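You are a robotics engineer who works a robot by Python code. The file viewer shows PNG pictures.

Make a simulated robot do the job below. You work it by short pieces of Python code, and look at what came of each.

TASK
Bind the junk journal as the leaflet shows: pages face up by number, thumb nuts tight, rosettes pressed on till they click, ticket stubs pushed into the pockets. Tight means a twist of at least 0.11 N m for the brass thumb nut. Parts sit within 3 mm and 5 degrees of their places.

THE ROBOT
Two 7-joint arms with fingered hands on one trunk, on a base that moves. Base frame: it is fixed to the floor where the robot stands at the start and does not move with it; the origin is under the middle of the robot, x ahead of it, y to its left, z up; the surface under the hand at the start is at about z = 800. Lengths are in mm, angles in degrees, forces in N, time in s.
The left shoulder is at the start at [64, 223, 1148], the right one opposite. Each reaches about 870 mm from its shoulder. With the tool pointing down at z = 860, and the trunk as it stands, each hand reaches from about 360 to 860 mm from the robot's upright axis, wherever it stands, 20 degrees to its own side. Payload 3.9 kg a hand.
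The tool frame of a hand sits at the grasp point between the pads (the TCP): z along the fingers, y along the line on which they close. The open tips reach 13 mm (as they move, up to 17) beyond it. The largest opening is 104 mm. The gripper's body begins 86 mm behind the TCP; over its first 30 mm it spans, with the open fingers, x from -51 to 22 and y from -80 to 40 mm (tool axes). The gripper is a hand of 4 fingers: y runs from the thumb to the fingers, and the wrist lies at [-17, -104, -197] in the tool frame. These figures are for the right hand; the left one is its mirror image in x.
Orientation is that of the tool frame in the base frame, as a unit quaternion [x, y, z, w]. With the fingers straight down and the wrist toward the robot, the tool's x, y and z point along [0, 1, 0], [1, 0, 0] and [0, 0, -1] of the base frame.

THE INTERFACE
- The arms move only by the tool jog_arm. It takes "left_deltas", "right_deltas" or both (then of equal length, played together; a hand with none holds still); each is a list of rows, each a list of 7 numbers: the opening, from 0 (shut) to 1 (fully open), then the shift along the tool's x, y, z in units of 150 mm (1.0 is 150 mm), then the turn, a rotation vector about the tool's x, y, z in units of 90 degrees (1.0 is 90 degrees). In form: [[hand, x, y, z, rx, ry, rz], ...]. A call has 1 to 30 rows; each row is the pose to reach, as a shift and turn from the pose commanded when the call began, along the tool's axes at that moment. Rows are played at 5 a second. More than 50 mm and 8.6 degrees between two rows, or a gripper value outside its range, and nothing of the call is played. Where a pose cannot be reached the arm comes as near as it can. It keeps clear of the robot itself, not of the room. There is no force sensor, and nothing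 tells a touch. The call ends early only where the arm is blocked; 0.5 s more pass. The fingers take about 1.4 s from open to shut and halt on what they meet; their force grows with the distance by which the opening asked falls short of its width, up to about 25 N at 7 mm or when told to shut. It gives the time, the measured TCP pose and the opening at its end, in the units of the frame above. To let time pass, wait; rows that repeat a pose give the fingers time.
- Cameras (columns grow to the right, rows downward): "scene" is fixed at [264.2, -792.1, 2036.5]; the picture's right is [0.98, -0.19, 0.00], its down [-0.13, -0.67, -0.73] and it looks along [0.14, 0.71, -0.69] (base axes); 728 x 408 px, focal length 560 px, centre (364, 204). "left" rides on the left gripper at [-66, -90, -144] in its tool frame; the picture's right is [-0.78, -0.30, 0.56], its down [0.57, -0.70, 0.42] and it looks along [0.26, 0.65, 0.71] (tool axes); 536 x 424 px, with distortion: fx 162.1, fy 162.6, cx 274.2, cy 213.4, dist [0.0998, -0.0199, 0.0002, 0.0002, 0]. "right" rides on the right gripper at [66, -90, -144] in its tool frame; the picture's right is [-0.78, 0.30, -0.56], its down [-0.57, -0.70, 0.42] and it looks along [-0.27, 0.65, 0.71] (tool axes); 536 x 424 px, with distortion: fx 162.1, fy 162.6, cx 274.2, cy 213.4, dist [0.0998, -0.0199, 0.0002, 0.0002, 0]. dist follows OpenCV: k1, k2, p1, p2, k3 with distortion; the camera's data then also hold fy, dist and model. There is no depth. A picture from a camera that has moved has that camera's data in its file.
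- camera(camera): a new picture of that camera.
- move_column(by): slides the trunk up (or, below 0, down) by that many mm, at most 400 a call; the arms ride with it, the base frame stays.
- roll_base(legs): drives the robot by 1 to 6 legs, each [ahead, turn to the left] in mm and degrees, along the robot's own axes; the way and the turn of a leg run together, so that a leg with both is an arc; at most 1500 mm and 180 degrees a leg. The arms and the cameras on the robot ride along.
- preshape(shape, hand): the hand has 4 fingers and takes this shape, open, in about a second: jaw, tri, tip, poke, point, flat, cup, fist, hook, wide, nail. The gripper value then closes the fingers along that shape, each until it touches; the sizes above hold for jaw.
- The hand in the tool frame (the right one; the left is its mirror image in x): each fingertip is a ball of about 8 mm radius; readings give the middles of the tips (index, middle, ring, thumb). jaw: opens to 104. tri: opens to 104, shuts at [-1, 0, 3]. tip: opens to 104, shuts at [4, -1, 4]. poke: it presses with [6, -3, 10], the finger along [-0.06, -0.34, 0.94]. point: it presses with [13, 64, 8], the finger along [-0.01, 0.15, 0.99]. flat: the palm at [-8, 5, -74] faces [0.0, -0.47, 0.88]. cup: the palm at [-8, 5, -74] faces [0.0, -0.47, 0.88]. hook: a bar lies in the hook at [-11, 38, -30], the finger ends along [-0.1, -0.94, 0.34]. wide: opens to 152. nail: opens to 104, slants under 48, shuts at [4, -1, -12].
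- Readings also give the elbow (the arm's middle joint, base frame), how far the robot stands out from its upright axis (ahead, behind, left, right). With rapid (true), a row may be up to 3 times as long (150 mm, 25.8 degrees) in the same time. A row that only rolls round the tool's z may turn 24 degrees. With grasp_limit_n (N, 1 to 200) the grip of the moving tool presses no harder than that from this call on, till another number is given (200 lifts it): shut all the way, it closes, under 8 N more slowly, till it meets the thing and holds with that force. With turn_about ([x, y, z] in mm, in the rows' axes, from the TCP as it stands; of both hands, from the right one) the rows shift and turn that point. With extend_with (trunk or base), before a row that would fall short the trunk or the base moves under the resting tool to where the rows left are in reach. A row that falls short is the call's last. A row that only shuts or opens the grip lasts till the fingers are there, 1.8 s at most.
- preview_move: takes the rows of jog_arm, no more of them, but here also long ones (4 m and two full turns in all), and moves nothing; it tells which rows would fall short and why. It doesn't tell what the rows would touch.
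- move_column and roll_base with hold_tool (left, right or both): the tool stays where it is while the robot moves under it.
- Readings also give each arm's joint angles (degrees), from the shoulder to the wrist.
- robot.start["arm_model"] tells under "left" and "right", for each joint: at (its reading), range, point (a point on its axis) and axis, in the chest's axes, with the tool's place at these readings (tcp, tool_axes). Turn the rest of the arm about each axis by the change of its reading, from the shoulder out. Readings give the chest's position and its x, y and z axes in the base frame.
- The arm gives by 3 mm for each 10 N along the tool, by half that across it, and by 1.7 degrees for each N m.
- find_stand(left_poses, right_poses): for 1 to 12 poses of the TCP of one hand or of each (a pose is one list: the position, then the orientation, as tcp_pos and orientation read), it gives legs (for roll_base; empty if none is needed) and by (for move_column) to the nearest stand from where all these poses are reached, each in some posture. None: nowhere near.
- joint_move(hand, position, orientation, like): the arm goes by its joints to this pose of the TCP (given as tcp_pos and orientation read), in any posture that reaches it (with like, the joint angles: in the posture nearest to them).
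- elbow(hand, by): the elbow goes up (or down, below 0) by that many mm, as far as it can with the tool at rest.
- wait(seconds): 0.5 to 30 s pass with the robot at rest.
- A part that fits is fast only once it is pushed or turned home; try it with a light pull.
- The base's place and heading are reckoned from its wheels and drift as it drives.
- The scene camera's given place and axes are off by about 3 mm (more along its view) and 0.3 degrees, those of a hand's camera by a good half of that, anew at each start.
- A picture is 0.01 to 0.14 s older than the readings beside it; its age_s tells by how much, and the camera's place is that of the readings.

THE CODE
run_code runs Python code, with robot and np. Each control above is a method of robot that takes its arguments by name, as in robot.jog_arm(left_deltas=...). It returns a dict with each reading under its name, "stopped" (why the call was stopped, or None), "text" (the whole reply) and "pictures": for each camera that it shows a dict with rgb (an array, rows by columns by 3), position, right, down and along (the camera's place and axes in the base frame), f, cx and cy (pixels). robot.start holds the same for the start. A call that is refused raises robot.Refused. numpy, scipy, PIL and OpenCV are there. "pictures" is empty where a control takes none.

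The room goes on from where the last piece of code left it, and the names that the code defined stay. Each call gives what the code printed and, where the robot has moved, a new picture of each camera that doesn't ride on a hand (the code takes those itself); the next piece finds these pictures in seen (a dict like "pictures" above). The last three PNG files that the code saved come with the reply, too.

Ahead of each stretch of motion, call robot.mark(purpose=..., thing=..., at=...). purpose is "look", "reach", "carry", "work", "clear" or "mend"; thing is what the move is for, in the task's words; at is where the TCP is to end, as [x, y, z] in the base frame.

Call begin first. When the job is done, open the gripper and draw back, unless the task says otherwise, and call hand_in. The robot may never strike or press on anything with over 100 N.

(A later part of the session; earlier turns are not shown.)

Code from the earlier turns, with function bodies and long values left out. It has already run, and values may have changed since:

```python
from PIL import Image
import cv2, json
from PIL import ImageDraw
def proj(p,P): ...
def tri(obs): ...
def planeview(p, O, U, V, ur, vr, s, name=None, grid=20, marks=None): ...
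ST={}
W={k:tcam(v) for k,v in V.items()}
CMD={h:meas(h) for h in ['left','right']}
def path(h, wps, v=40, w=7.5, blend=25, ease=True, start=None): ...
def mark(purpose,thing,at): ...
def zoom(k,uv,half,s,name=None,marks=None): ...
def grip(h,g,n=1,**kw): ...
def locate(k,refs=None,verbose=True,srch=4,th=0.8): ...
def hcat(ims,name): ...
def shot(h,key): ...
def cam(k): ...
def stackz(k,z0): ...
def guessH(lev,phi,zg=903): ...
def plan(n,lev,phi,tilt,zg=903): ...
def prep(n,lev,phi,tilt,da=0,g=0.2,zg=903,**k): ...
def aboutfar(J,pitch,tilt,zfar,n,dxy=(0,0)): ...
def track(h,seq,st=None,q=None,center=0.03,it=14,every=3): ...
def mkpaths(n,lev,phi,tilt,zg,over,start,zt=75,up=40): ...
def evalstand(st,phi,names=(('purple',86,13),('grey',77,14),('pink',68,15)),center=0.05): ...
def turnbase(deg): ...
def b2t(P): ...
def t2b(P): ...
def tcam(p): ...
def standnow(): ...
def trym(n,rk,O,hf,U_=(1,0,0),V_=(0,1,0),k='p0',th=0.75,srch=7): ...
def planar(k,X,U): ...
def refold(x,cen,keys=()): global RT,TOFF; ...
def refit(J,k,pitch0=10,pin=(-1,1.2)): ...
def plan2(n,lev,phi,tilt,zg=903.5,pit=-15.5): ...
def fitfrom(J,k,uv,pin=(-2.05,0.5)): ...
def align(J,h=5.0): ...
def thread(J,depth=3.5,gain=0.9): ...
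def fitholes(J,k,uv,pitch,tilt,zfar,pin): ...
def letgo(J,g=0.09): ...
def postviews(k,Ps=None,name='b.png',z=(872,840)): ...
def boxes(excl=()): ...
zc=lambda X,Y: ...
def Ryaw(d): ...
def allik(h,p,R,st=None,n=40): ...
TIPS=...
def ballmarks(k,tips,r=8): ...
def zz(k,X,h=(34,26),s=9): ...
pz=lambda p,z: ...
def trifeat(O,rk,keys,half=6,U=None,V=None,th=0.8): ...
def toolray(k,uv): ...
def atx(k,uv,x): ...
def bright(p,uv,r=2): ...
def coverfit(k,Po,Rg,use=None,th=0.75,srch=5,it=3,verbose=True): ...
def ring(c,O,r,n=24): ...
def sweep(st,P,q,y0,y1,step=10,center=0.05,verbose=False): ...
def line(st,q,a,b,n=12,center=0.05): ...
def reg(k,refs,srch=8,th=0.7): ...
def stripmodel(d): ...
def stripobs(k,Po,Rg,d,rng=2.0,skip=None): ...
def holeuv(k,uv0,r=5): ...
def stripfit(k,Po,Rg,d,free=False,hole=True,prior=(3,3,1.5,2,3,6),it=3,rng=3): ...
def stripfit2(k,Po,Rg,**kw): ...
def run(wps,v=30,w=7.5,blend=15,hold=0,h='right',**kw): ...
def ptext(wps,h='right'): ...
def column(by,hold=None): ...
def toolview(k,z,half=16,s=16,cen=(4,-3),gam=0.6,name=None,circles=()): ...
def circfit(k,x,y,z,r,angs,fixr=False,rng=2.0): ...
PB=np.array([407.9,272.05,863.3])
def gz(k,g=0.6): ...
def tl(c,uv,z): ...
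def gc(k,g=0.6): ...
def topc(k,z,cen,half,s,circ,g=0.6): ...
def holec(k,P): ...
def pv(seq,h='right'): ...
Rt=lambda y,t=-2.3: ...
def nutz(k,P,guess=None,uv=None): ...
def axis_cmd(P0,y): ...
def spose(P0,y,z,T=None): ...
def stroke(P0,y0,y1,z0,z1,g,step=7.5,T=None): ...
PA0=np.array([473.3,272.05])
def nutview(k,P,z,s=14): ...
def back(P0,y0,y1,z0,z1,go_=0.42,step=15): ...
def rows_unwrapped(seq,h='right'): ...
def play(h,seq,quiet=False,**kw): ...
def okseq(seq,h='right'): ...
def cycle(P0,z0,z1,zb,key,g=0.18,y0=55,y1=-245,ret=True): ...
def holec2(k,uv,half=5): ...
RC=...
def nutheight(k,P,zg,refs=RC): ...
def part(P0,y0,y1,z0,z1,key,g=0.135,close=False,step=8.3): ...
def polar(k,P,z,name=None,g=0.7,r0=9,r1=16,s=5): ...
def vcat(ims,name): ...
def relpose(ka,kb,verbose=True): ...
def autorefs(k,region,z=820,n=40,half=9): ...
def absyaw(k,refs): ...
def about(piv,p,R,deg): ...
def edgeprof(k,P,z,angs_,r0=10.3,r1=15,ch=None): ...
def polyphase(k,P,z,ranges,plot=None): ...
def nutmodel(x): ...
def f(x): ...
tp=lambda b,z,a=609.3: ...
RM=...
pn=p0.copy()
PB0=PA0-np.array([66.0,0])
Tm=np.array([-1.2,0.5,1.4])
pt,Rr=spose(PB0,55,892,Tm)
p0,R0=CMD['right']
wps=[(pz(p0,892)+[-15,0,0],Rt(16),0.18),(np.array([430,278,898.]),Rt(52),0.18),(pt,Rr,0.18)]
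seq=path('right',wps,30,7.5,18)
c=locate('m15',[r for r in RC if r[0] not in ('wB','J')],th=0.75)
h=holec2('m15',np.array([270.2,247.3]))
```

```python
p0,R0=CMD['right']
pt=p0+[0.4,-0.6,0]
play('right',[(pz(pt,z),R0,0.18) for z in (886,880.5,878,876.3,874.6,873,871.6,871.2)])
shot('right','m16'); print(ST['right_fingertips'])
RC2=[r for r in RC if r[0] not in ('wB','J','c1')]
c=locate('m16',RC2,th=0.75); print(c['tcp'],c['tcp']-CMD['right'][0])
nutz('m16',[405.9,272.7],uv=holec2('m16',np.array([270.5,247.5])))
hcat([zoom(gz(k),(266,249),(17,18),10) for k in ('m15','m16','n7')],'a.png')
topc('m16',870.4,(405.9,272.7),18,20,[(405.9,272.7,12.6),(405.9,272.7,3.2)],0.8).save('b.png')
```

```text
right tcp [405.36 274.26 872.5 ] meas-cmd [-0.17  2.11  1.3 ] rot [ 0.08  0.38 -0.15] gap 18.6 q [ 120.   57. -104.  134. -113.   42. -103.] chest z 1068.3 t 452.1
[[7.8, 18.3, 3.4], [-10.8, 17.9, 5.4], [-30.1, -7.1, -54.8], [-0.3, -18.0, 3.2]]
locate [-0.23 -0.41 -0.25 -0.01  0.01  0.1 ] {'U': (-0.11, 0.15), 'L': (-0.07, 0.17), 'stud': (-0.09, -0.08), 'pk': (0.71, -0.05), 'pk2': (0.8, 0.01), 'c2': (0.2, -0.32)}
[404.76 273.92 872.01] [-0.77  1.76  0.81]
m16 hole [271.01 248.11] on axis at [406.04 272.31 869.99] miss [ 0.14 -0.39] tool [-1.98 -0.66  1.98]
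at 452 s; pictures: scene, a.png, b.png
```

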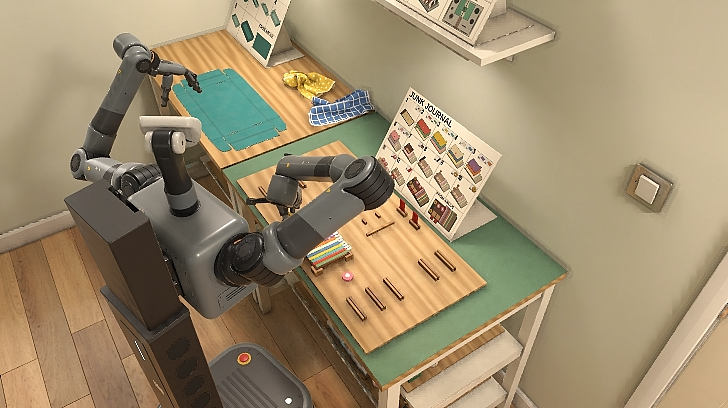

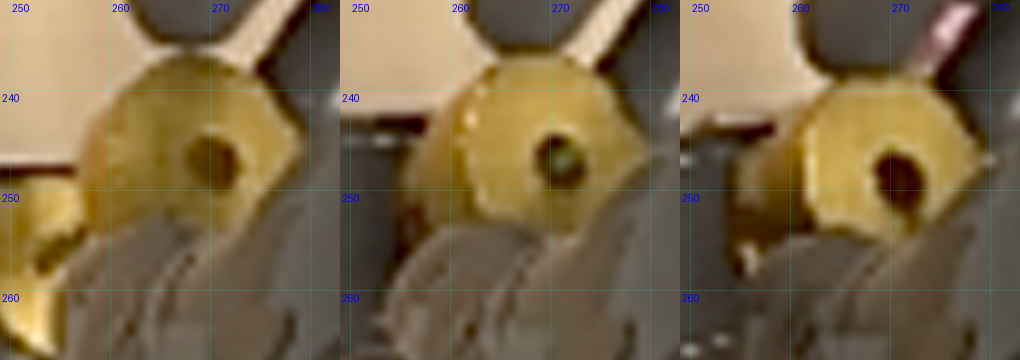

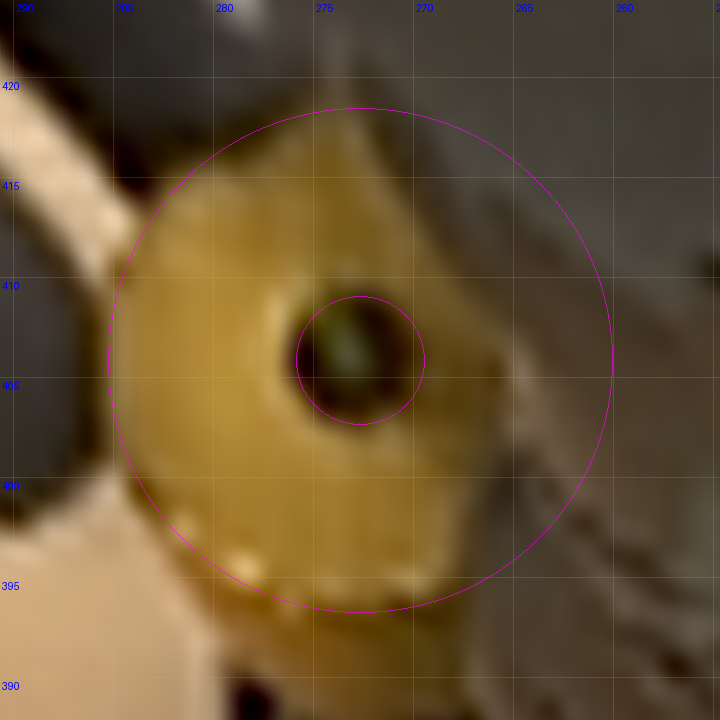

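```python
p,R=spose(PB0,55,869.6)
mark('work','second thumb nut',spose(PB0,-245,868)[0])
play('right',[(pz(p,870.3),R,0.18),(p,R,0.18)],quiet=True)
def cycle(P0,z0,z1,zb,key,g=0.14,y0=55,y1=-245,ret=True,thing='second thumb nut'):
    p,R=CMD['right']
    seq=[(p,R,g)]+stroke(P0,y0,y1,z0,z1,g,10.72); assert len(seq)<=30 and okseq(seq)
    mark('work',thing,seq[-1][0]); play('right',seq,rapid=True)
    shot('right',key+'e'); TIPS[key+'e']=ST['right_fingertips']; print(TIPS[key+'e'])
    if ret:
        seq=back(P0,y1,y0,z1,zb,0.39); assert okseq(seq); mark('work',thing,seq[-1][0]); play('right',seq,rapid=True)
        shot('right',key); locate(key,RC2,verbose=False,th=0.75); print(cam(key)['tcp'])
cycle(PB0,869.3,868.2,868.7,'m17')
hcat([zoom(gz(k),(266,249),(17,17),10) for k in ('m16','m17e','m17')],'a.png')
hcat([topc(k,870.0,(405.9,272.7),16,16,[(405.9,272.7,12.6),(405.9,272.7,3.2)],0.8) for k in ('m16','m17')],'b.png')
```

```text
right tcp [403.08 271.09 870.9 ] meas-cmd [-1.56  0.16  2.7 ] rot [0.07 0.22 0.14] gap 16.5 q [ 114.   60. -120.  122.  -28.   26.  110.] chest z 1069.8 t 459.3
[[7.8, 14.9, 3.6], [-11.2, 17.1, 4.0], [-30.3, -5.4, -64.0], [-0.1, -18.6, 2.9]]
right tcp [403.68 275.17 870.7 ] meas-cmd [-1.33  1.38  2.  ] rot [ 0.01 -0.24  0.07] gap 39.7 q [ 120.   56. -104.  134. -115.   42. -102.] chest z 1068.7 t 465.4
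[404.58 274.94 870.55]
at 465 s; pictures: scene, a.png, b.png
```

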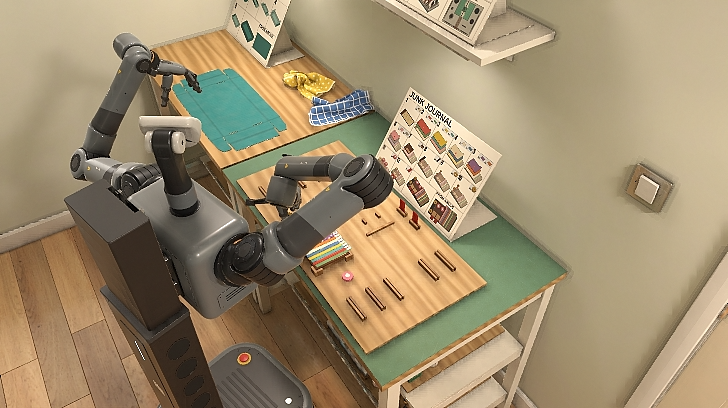

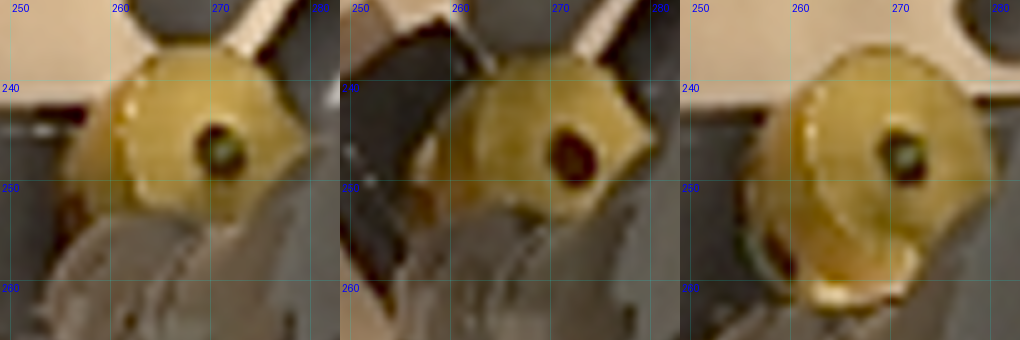

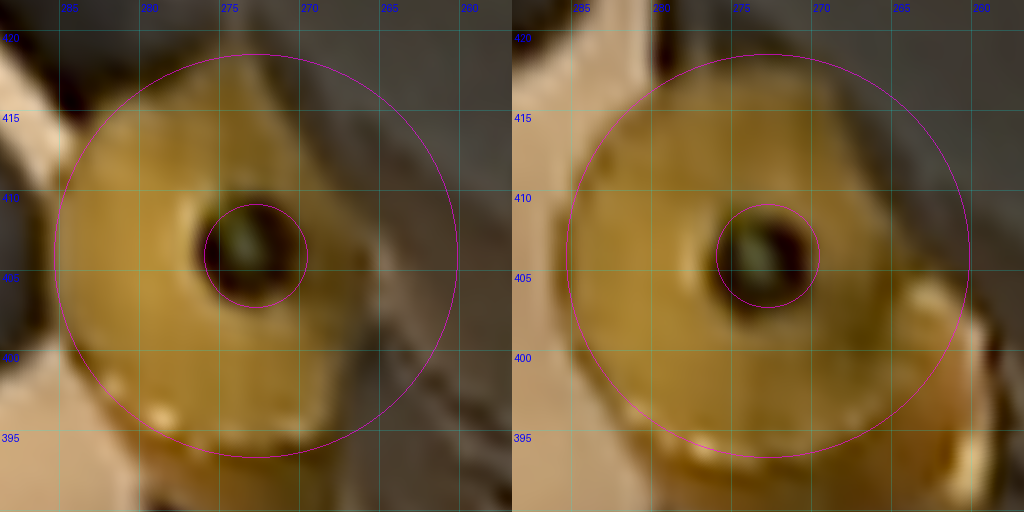

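```python
p,R=spose(PB0,55,867.9)
seq=[(p,R,0.30),(p,R,0.14)]+stroke(PB0,55,-245,867.8,867.0,0.14,11.2); print(len(seq)); assert len(seq)<=30 and okseq(seq)
mark('work','second thumb nut',seq[-1][0]); play('right',seq,rapid=True); shot('right','m18e'); print(ST['right_fingertips'])
seq=back(PB0,-245,55,867.0,867.1,0.39); assert okseq(seq); mark('work','second thumb nut',seq[-1][0]); play('right',seq,rapid=True)
shot('right','m18'); locate('m18',RC2,verbose=False,th=0.75); print(cam('m18')['tcp'])
cycle(PB0,867.0,866.2,866.3,'m19')
hcat([topc(k,z,(405.9,272.7),16,11,[(405.9,272.7,12.6),(405.9,272.7,3.2)],0.8) for k,z in (('m17',869.2),('m18',868.35),('m19',867.5))],'b.png')
hcat([zoom(gz(k),(266,249),(17,17),10) for k in ('m18e','m19e','m19')],'a.png')
```

```text
30
right tcp [406.8  271.72 868.7 ] meas-cmd [2.16 0.79 1.7 ] rot [ 0.3   0.01 -0.38] gap 19.8 q [ 113.   61. -120.  122.  -29.   26.  110.] chest z 1070.4 t 472.3
[[8.0, 15.8, 2.8], [-10.8, 16.6, 3.7], [-29.2, -5.3, -64.1], [0.0, -15.9, 1.5]]
right tcp [405.85 274.92 868.5 ] meas-cmd [0.85 1.14 1.4 ] rot [ 0.37 -0.05  0.19] gap 38.4 q [ 121.   56. -105.  134. -115.   41. -101.] chest z 1069.1 t 478.3
[404.49 275.1  868.46]
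right tcp [401.99 270.78 869.  ] meas-cmd [-2.66 -0.15  2.8 ] rot [ 0.18  0.23 -0.11] gap 17.4 q [ 111.   61. -118.  122.  -32.   27.  113.] chest z 1069.4 t 485.6
[[7.3, 13.9, 3.6], [-10.2, 15.7, 3.8], [-30.7, -5.7, -64.2], [-0.4, -16.9, 2.3]]
right tcp [403.86 275.09 868.5 ] meas-cmd [-1.14  1.3   2.2 ] rot [ 0.43  0.06 -0.04] gap 41.2 q [ 120.   56. -105.  134. -115.   42. -101.] chest z 1068.8 t 491.5
[404.26 274.66 868.13]
at 491 s; pictures: scene, b.png, a.png
```

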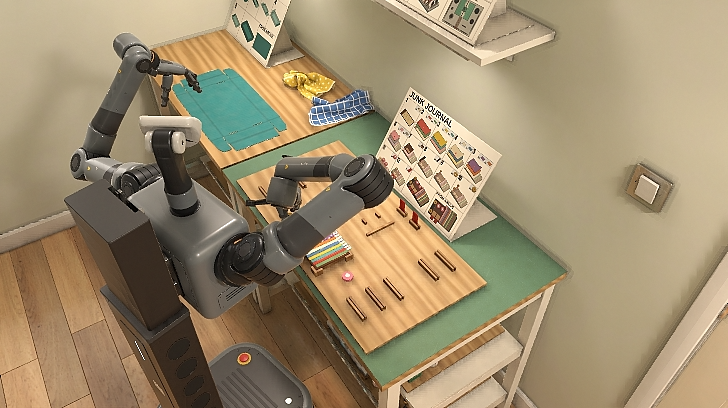

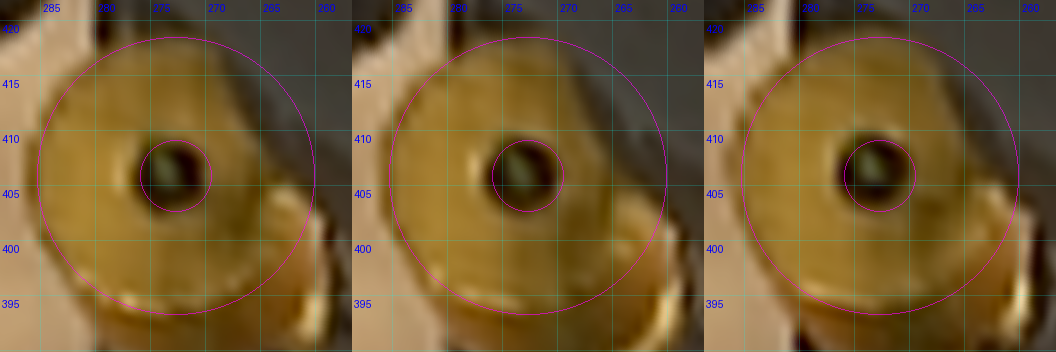

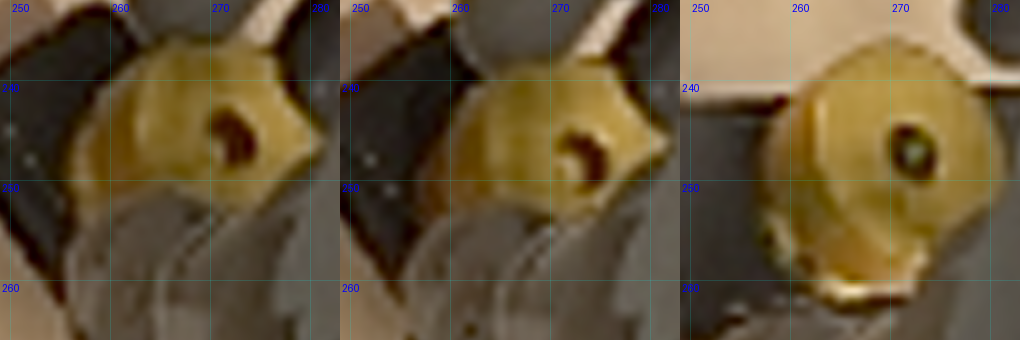

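```python
cycle(PB0,866.2,865.4,865.5,'m20')
hcat([topc(k,z,(405.9,272.7),16,11,[(405.9,272.7,12.6),(405.9,272.7,3.2)],0.8) for k,z in (('m18',868.35),('m19',867.5),('m20',866.7))],'b.png')
hcat([zoom(gz(k),(271,248),(9,9),14) for k in ('n16e','n17e','n18e','m20e')],'a.png')
```

```text
right tcp [405.05 271.14 867.5 ] meas-cmd [0.41 0.21 2.1 ] rot [ 0.07 -0.11 -0.27] gap 20.0 q [ 112.   61. -119.  122.  -31.   27.  112.] chest z 1068.3 t 498.7
[[7.6, 14.8, 3.7], [-11.3, 16.2, 3.1], [-29.5, -5.0, -65.2], [-0.7, -16.2, 2.3]]
right tcp [404.11 274.12 866.2 ] meas-cmd [-0.89  0.33  0.7 ] rot [0.33 0.11 0.08] gap 39.8 q [ 121.   56. -105.  134. -116.   41. -101.] chest z 1070.0 t 504.6
[404.65 274.64 867.29]
at 505 s; pictures: scene, b.png, a.png
```

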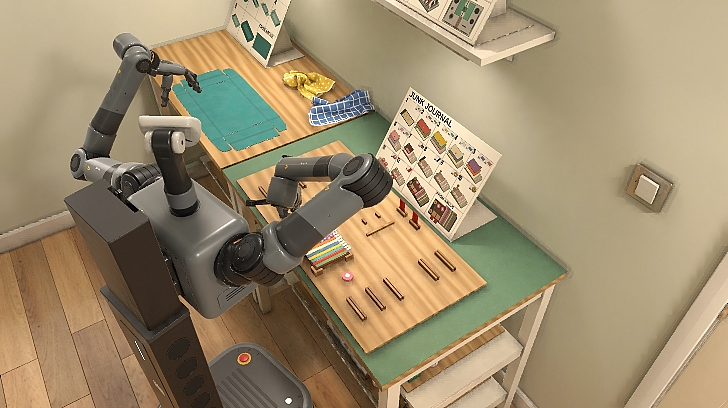

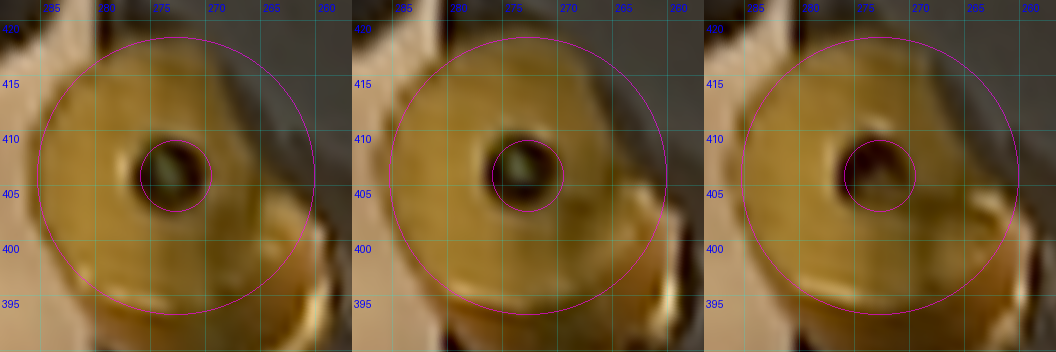

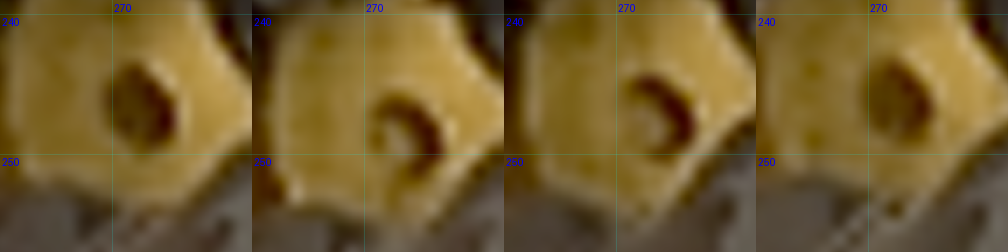

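```python
cycle(PB0,865.4,864.6,864.7,'m21')
hcat([topc(k,z,(405.9,272.7),16,11,[(405.9,272.7,12.6),(405.9,272.7,3.2)],0.8) for k,z in (('m19',867.5),('m20',866.7),('m21',865.9))],'b.png')
hcat([zoom(gz(k),(271,248),(9,9),14) for k in ('n17e','n18e','m20e','m21e')],'a.png')
def nearphase(k,P,z,lo=135,hi=215):
    A=np.arange(lo,hi,1.5); r=edgeprof(k,P,z,A)[:,0]; u=(A-A.mean())/60; return A,r-np.polyval(np.polyfit(u,r,2),u)
def plotphase(jobs,name):
    I=Image.new('RGB',(900,100*len(jobs)+20),'white'); d=ImageDraw.Draw(I)
    for j,(k,P,z,lo,hi) in enumerate(jobs):
        A,r=nearphase(k,P,z,lo,hi); y0=60+j*100; d.text((2,y0),k,fill='red')
        for a,v in zip(A,r): d.ellipse([(a-90)*6-2,y0-v*90-2,(a-90)*6+2,y0-v*90+2],fill='black')
    for a in range(105,240,15): d.line([((a-90)*6,0),((a-90)*6,I.height)],fill=(0,200,255)); d.text(((a-90)*6+2,2),str(a),fill='blue')
    I.save(name)
plotphase([(k,(406.3,273.2),z,145,205) for k,z in (('m19',867.5),('m20',866.7),('m21',865.9))],'c.png')
```

```text
right tcp [406.26 273.03 867.6 ] meas-cmd [1.61 2.1  3.  ] rot [ 0.3   0.01 -0.27] gap 19.3 q [ 112.   60. -120.  122.  -29.   26.  111.] chest z 1070.2 t 511.7
[[8.8, 16.3, 3.0], [-10.5, 14.6, 2.0], [-29.9, -5.2, -64.2], [-4.1, -16.9, 1.8]]
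right tcp [402.69 275.14 866.8 ] meas-cmd [-2.31  1.35  2.1 ] rot [0.17 0.06 0.19] gap 41.5 q [ 121.   56. -106.  134. -115.   41. -101.] chest z 1069.0 t 517.6
[403.83 274.99 866.9 ]
at 518 s; pictures: scene, b.png, a.png, c.png
```

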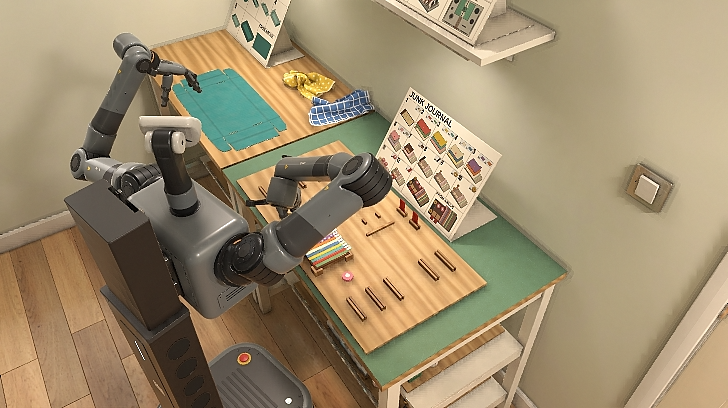

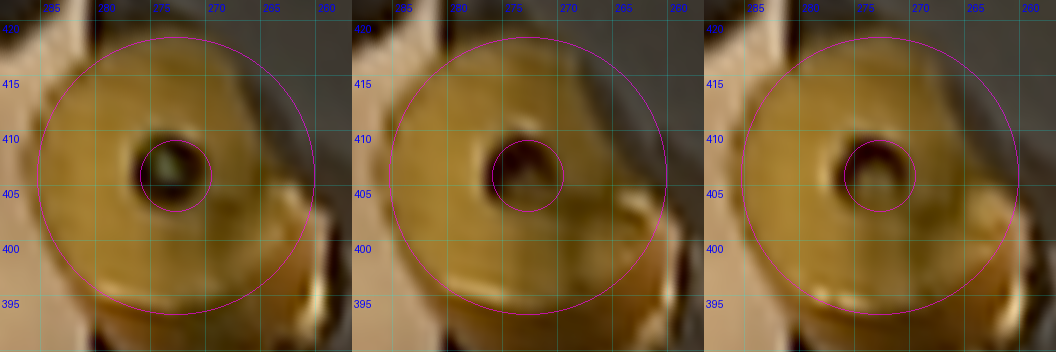

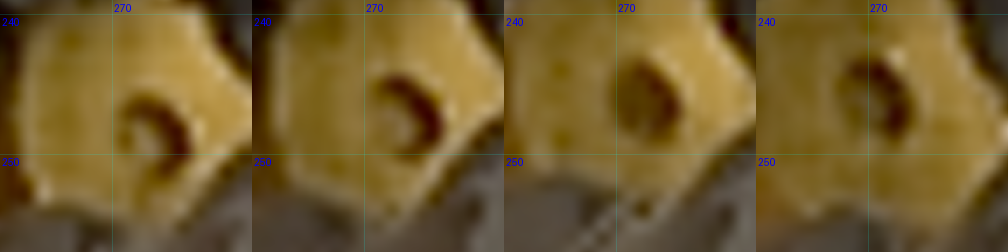

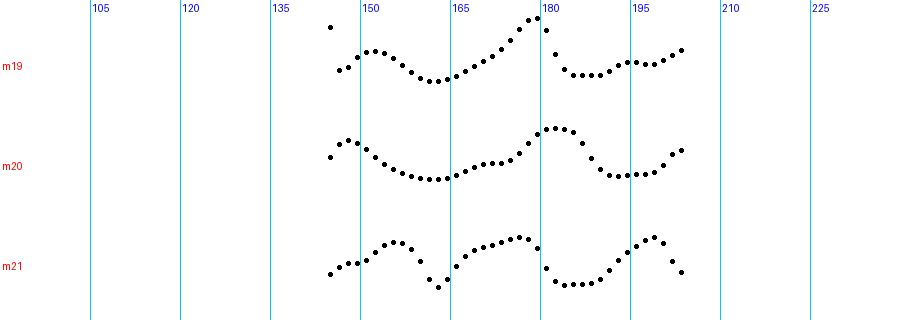

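```python
for k in ('m17e','m18e','m19e','m21e'): relpose('m20e',k)
hcat([zoom(gz(k),(268,250),(24,28),10) for k in ('m20e','m21e')],'a.png')
Image.fromarray(W['m21e']['rgb'].astype(np.uint8)).resize((1072,848),Image.BICUBIC).save('b.png')
```

```text
m20e m17e static 76 tcp shift [-1.07  0.04  3.25] rot [0.077, 0.054, 0.533] res 0.269
m20e m17e book 80 tcp shift [-1.53  0.22  3.61] rot [-0.108, 0.084, 0.441] res 0.049
m20e m18e static 76 tcp shift [ 0.7  -0.29  1.34] rot [0.118, 0.077, -0.047] res 0.1
m20e m18e book 80 tcp shift [ 0.36 -0.32  1.65] rot [0.013, 0.123, -0.104] res 0.04
m20e m19e static 76 tcp shift [-1.17 -0.18  0.19] rot [-0.05, 0.149, 0.151] res 0.113
m20e m19e book 80 tcp shift [-2.39 -0.    0.62] rot [-0.168, -0.004, 0.184] res 0.057
m20e m21e static 76 tcp shift [ 1.52  1.56 -0.63] rot [0.034, 0.006, 0.077] res 0.098
m20e m21e book 80 tcp shift [ 1.24  1.36 -0.24] rot [0.031, 0.13, 0.083] res 0.055
at 518 s; pictures: a.png, b.png
```

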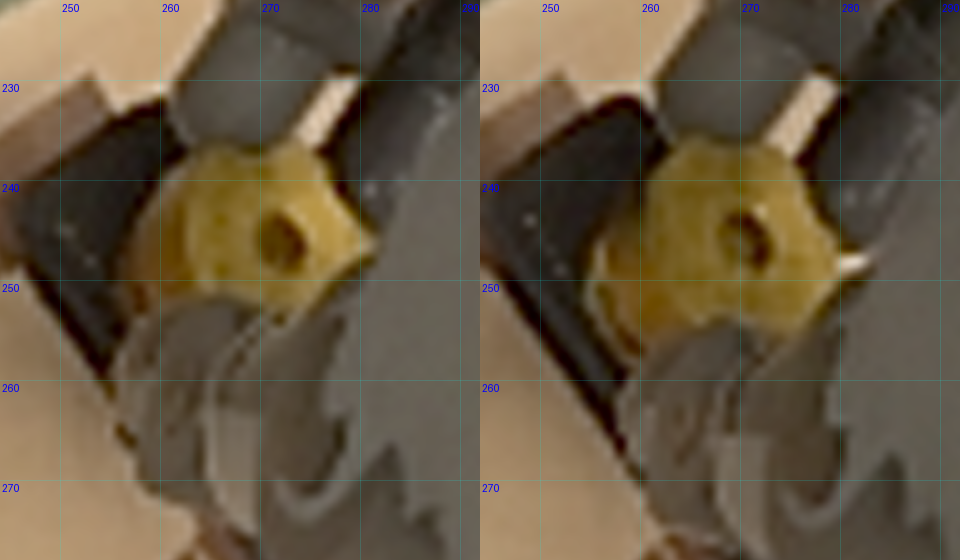

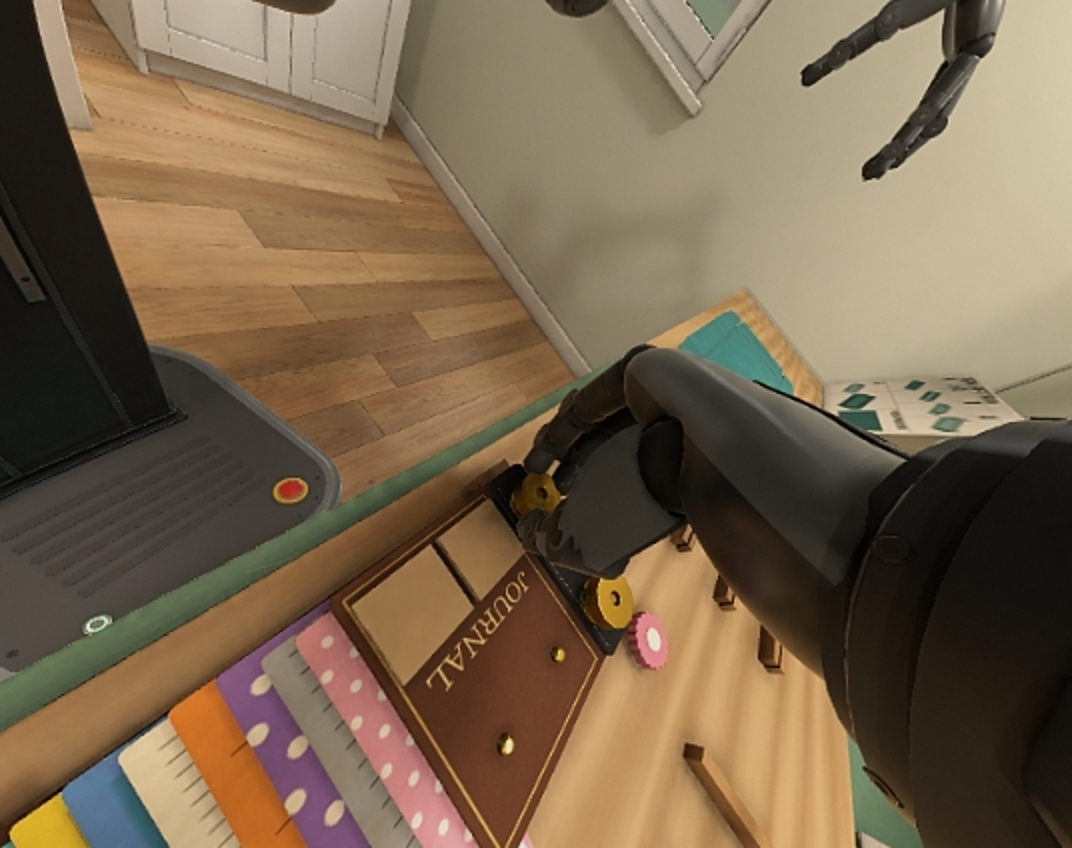

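```python
p,R=spose(PB0,55,864.4)
mark('work','second thumb nut',spose(PB0,-20,864.3)[0])
play('right',[(p,R,0.30),(p,R,0.125)],quiet=True)
shot('right','m22'); print(ST['right_fingertips'])
play('right',stroke(PB0,55,-20,864.4,864.2,0.125,8.4))
shot('right','m23'); print(ST['right_fingertips'])
hcat([zoom(gz(k),(268,250),(24,28),10) for k in ('m22','m23')],'a.png')
Image.fromarray(W['m23']['rgb'].astype(np.uint8)).resize((1072,848),Image.BICUBIC).save('b.png')
```

```text
[[7.7, 14.4, 3.3], [-11.6, 17.8, 2.7], [-29.1, -7.5, -60.8], [0.5, -16.3, 1.8]]
right tcp [410.69 280.94 867.3 ] meas-cmd [2.31 6.22 3.1 ] rot [ 0.62 -0.29  0.07] gap 18.2 q [121.  27. -98. 114. -93.  89. -38.] chest z 1068.6 t 521.6
[[8.0, 11.5, 2.0], [-10.7, 16.9, 4.1], [-29.8, -5.0, -64.5], [2.6, -14.3, 1.8]]
at 522 s; pictures: scene, a.png, b.png
```

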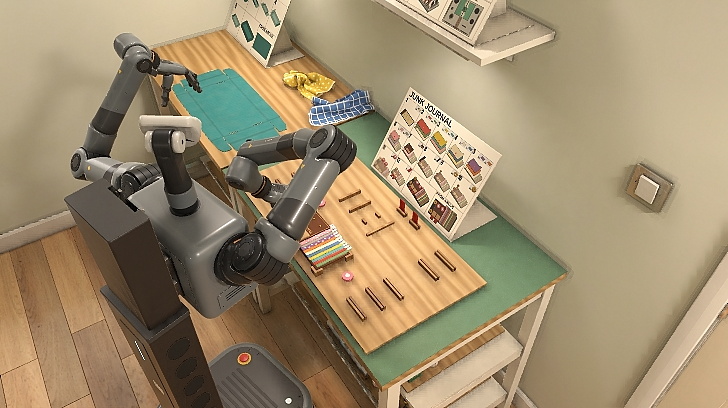

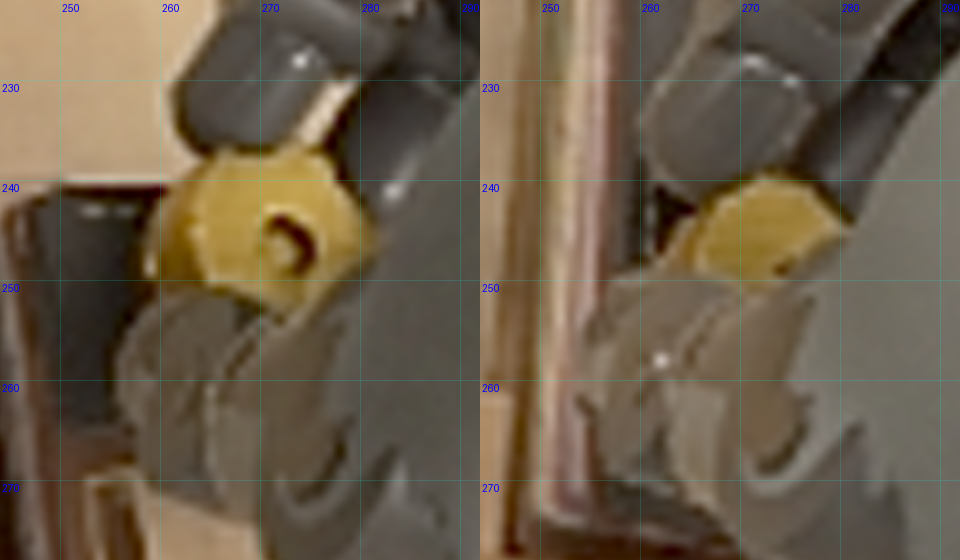

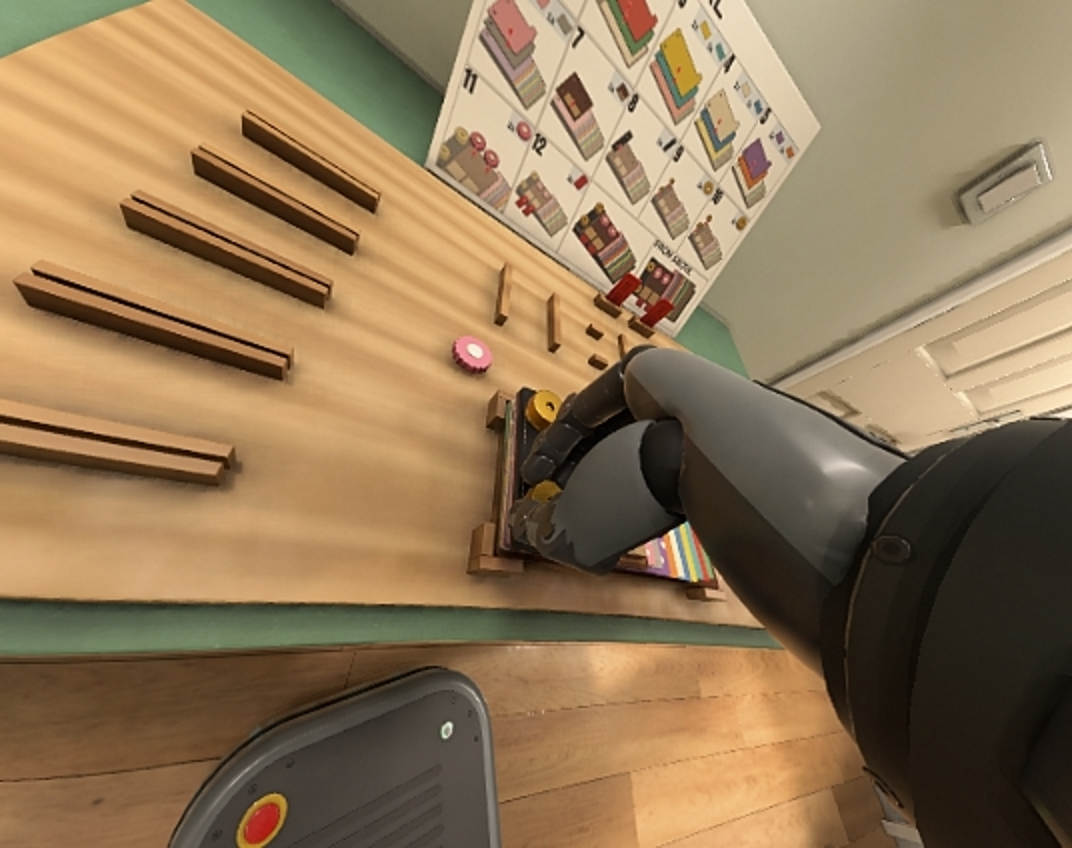

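```python
p,R=CMD['right']; mark('clear','second thumb nut',pz(p,895))
grip('right',0.42)
shot('right','m24'); relpose('m23','m24')
c=cam('m24')
hcat([topc('m24',866.3,(406.5,272.5),18,14,[(406.5,272.5,12.6)],0.8),zoom(gz('m24'),(268,250),(20,20),12)],'a.png')
Image.fromarray(W['m24']['rgb'].astype(np.uint8)).resize((1072,848),Image.BICUBIC).save('b.png')
```

```text
right tcp [407.28 275.52 866.6 ] meas-cmd [-1.1  0.8  2.4] rot [ 0.18  0.14 -0.03] gap 44.1 q [121.  28. -98. 115. -92.  89. -38.] chest z 1068.9 t 523.2
[[8.7, 29.9, 4.5], [-10.8, 29.8, 3.7], [-29.9, -6.4, -54.4], [0.7, -31.1, 2.6]]
m23 m24 static 213 tcp shift [-1.   -2.48 -0.25] rot [-0.53, 0.486, -0.397] res 0.085
at 523 s; pictures: scene, a.png, b.png
```

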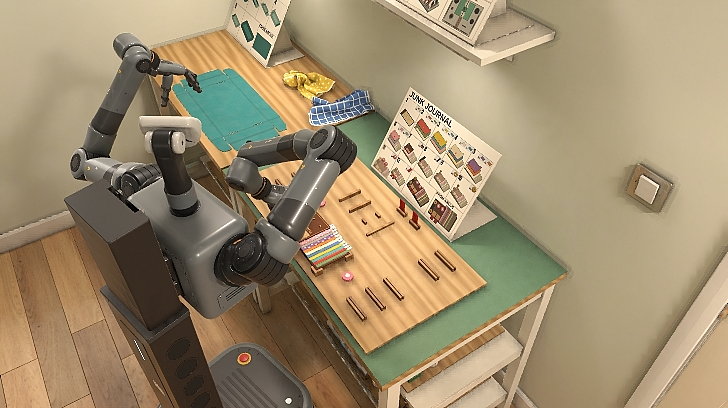

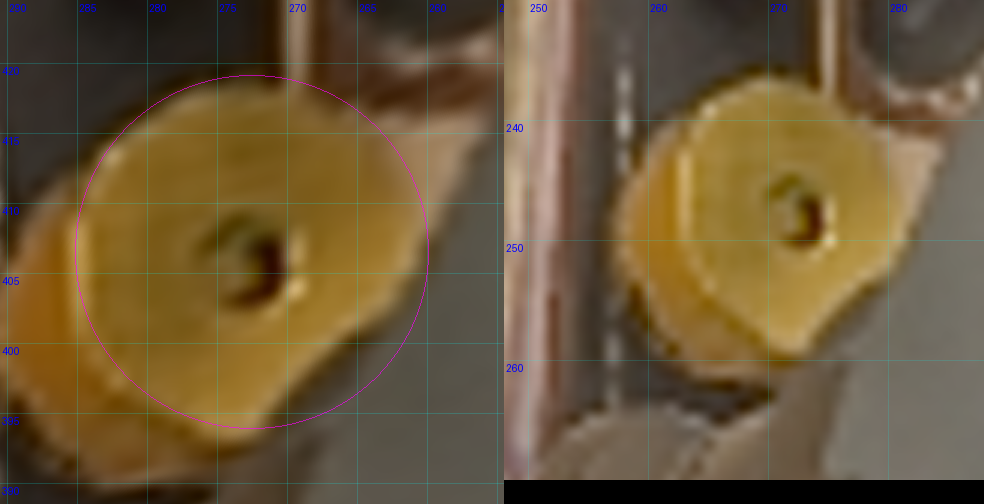

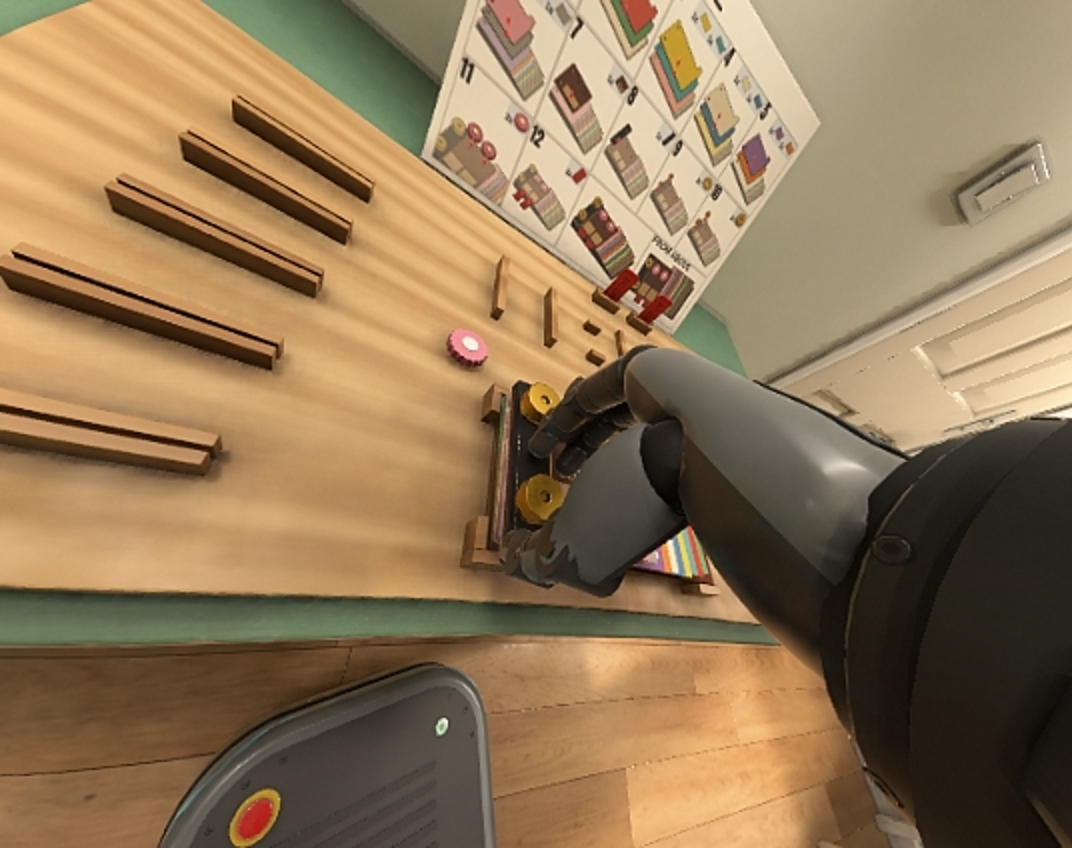

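```python
RO1=np.array([537.3,313,823.6]); RO2=np.array([450,19.5,823.6])
ims=[zoom(gz(k,0.9),proj(cam(k),RO1-[0,0,4]),(26,22),8) for k in ('m24','wa7','m21e')]; hcat(ims,'a.png')
def blob(k,P,kind,half=30):
    c=cam(k); u=proj(c,P)
    if not(half<u[0]<536-half and half<u[1]<424-half): return None
    u0,v0=int(u[0])-half,int(u[1])-half; im=c['rgb'][v0:v0+2*half+1,u0:u0+2*half+1].astype(float)
    pink=((im[...,2]-im[...,1])>0)&((im[...,0]-im[...,1])>40)
    hull=np.zeros(pink.shape,np.uint8); pts=np.argwhere(pink)[:,::-1]
    if len(pts)<40: return None
    cv2.fillConvexPoly(hull,cv2.convexHull(pts.astype(np.int32)),1); hull=cv2.erode(hull,np.ones((5,5)))
    g=im[...,1]; lo=np.median(g[pink]); hi=np.percentile(g[hull>0],95); w=np.clip((g-lo-0.25*(hi-lo))/(0.5*(hi-lo)),0,1)*hull
    yy,xx=np.mgrid[:2*half+1,:2*half+1]; return np.array([(w*xx).sum()/w.sum()+u0,(w*yy).sum()/w.sum()+v0])
ks=['wa5','wa8','wb6','wb9','n8','m1','m4','m11','m24','m21e','m20e','m23']
obs=[(cam(k),blob(k,RO1,'w')) for k in ks]; print([ (k,None if o[1] is None else o[1].round(1).tolist()) for k,o in zip(ks,obs)])
X,e=tri([o for o in obs if o[1] is not None]); print(X,e)
hcat([topc(k,821.5,(536.5,314),24,10,[(536.5,314,16.5),(536.5,314,6.5)],0.9) for k in ('m1','wb6')],'b.png')
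```

```text
[('wa5', [118.3, 204.5]), ('wa8', [119.5, 213.4]), ('wb6', [175.5, 262.3]), ('wb9', [173.3, 265.5]), ('n8', [182.5, 263.6]), ('m1', [211.7, 318.8]), ('m4', [207.5, 318.9]), ('m11', [217.2, 315.9]), ('m24', [234.4, 171.9]), ('m21e', [326.2, 319.4]), ('m20e', [326.8, 319.2]), ('m23', [236.6, 175.5])]
[536.21 314.28 822.42] [array([0.4, 1.3]), array([0.3, 1.4]), array([0.2, 1. ]), array([0.2, 0.9]), array([0.1, 0.8]), array([ 1.7, -0.4]), array([ 1.8, -0.4]), array([ 0.6, -0.1]), array([ 0.4, -0.2]), array([-0.1, -0.1]), array([-0.3, -0.6]), array([ 0.8, -0.2])]
at 523 s; pictures: a.png, b.png
```

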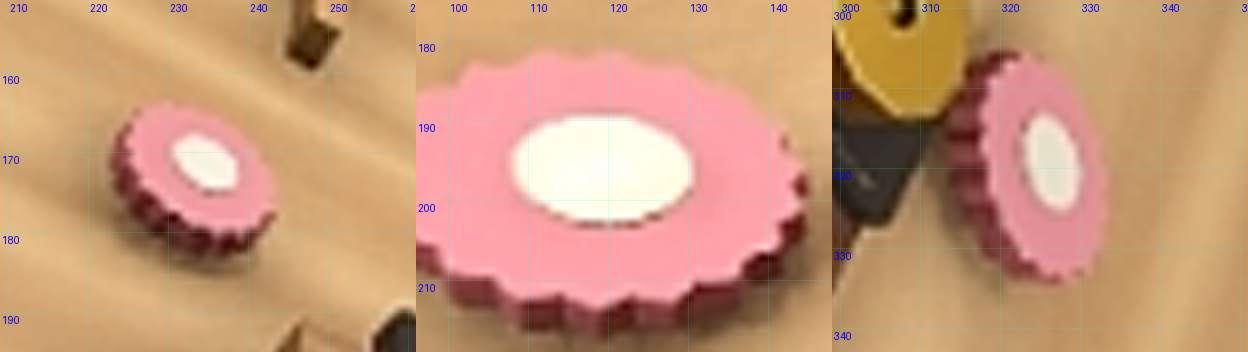

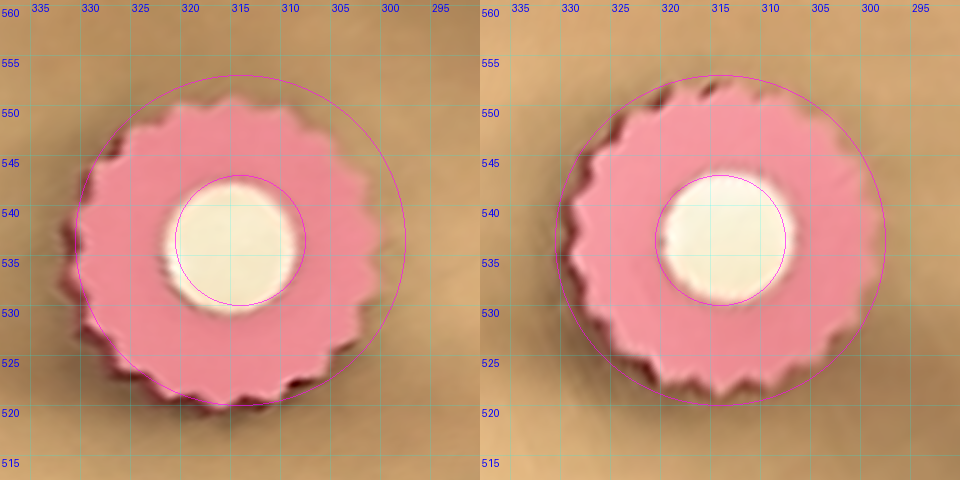

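```python
RC3=[('J','n10',np.array([434,243,847.]),8),('U','n10',np.array([434,222,847.]),8),('L','n10',np.array([434,196,847.]),8),('R','n10',np.array([434,210,847.]),8),('c2','n10',np.array([490,185,847.]),6),('pk','n10',np.array([425,221,851.5]),6),('pk2','n10',np.array([391,221,851.5]),6)]
for k in ('m21e','n20','n5'):
    c=locate(k,RC3,th=0.6,srch=5); print(k,c['tcp']-W[k]['cmd'][0])
def sv(k,P,zr=(857,843)):
    c=gc(k,0.8); d=np.asarray(P)-c['position']; u=np.array([d[1],-d[0],0]); u/=np.linalg.norm(u)
    print(k,'u',u.round(2),'elev',np.degrees(np.arctan2(-d[2],np.linalg.norm(d[:2]))).round(1))
    return planeview(c,np.asarray(P)*[1,1,0],u,[0,0,1],(-7,7),zr,22,None,2)
S1=np.array([470.0,238.8,849]); S2=np.array([470.0,200.8,849])
hcat([topc(k,z,S[:2],8,16,[(S[0],S[1],3)],0.8) for S in (S2,) for k in ('n21','m21e') for z in (847,851)],'a.png')
hcat([topc(k,z,S[:2],8,16,[(S[0],S[1],3)],0.8) for S in (S1,) for k in ('n5','m21e') for z in (847,851)],'b.png')
zoom(gz('m21e',0.8),proj(cam('m21e'),S2),(10,10),30,'c.png')
```

```text
locate [ 0.35  0.56  0.21 -0.    0.01 -0.07] {'J': (-0.22, 0.07), 'U': (-0.26, -0.03), 'L': (0.06, 0.09), 'R': (-0.05, 0.01), 'pk': (0.3, -0.8), 'pk2': (0.14, -0.57)}
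m21e [1.77 2.51 2.29]
locate [ 0.48  0.62 -0.02  0.   -0.02  0.22] {'J': (-0.01, 0.42), 'U': (-0.07, 0.07), 'L': (0.04, -0.04), 'R': (-0.01, 0.05), 'c2': (0.18, -1.99), 'pk': (0.03, -0.62), 'pk2': (-0.27, -1.09)}
n20 [-0.04  1.81  1.67]
locate [ 0.71  0.27 -0.55  0.01 -0.01  0.03] {'J': (-0.05, 0.06), 'U': (-0.0, 0.0), 'L': (0.12, -0.04), 'R': (0.05, -0.05), 'c2': (-0.05, 0.02), 'pk': (-0.03, 0.09), 'pk2': (-0.02, -0.05)}
n5 [0.23 0.22 0.52]
at 523 s; pictures: a.png, b.png, c.png
```

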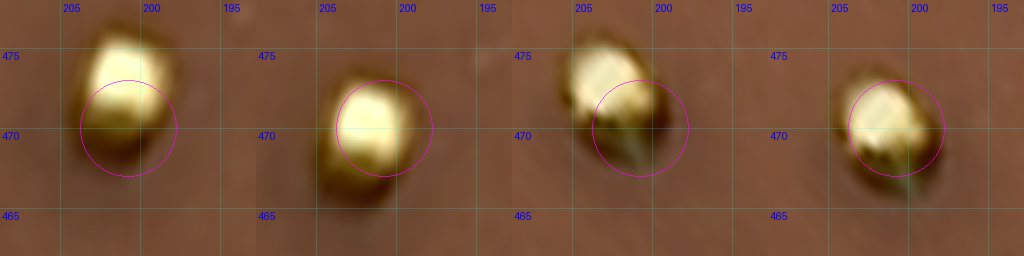

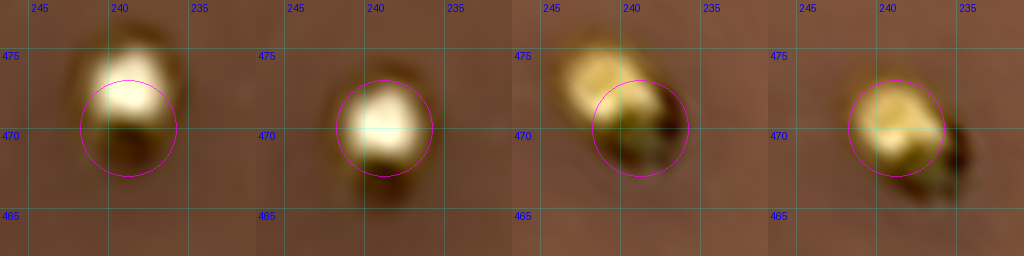

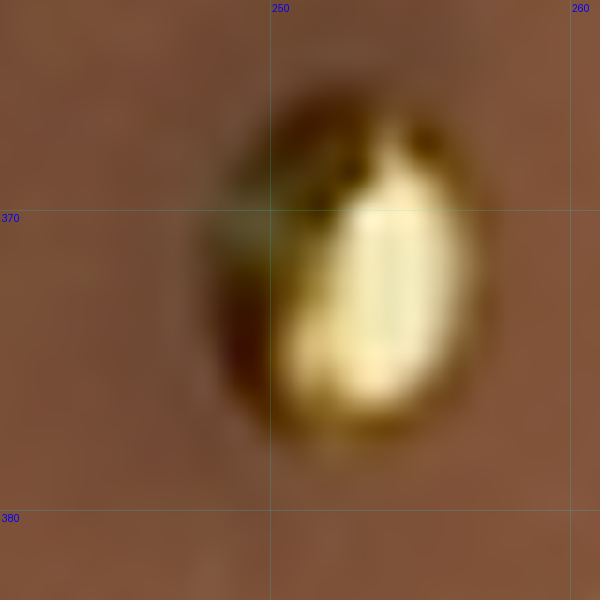

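```python
S1=np.array([470.2,238.8,851.]); S2=np.array([470.2,201.2,851.])
Ro=np.array([535.8,315.0,820.0]); Hr=np.array([-1.2,0.5,3.5])
pn=Ro-Rt(0)@Hr-np.array([-0.3,0.9,0])
mark('reach','rosette',pz(pn,823.5))
p0,R0=CMD['right']
run([(pz(p0,889),R0,0.42),(pz(pn,886),Rt(0),0.38),(pz(pn,843),Rt(0),0.38)],v=30,blend=16,hold=1)
shot('right','o1'); print(ST['right_fingertips']); c=cam('o1'); print(c['tcp']); absyaw('o1',RM)
Image.fromarray(W['o1']['rgb'].astype(np.uint8)).resize((1072,848),Image.BICUBIC).save('a.png')
topc('o1',821.5,Ro[:2],30,14,[(Ro[0],Ro[1],15.5),(Ro[0],Ro[1],6.5)],0.8).save('b.png')
```

```text
right tcp [534.71 317.95 844.2 ] meas-cmd [-0.75  2.65  1.2 ] rot [ 0.17  0.2  -0.12] gap 39.0 q [ 114.   33. -103.  102. -107.   71.  -69.] chest z 1070.4 t 525.2
[[9.6, 27.4, 3.4], [-11.4, 27.4, 4.5], [-30.1, -7.7, -53.6], [0.5, -27.8, 2.7]]
[535.09 316.81 843.7 ]
o1 23 pos err [-1.2   2.22 -0.13] rot err [-0.09 -0.02 -0.27] res 0.55
at 525 s; pictures: scene, a.png, b.png
```

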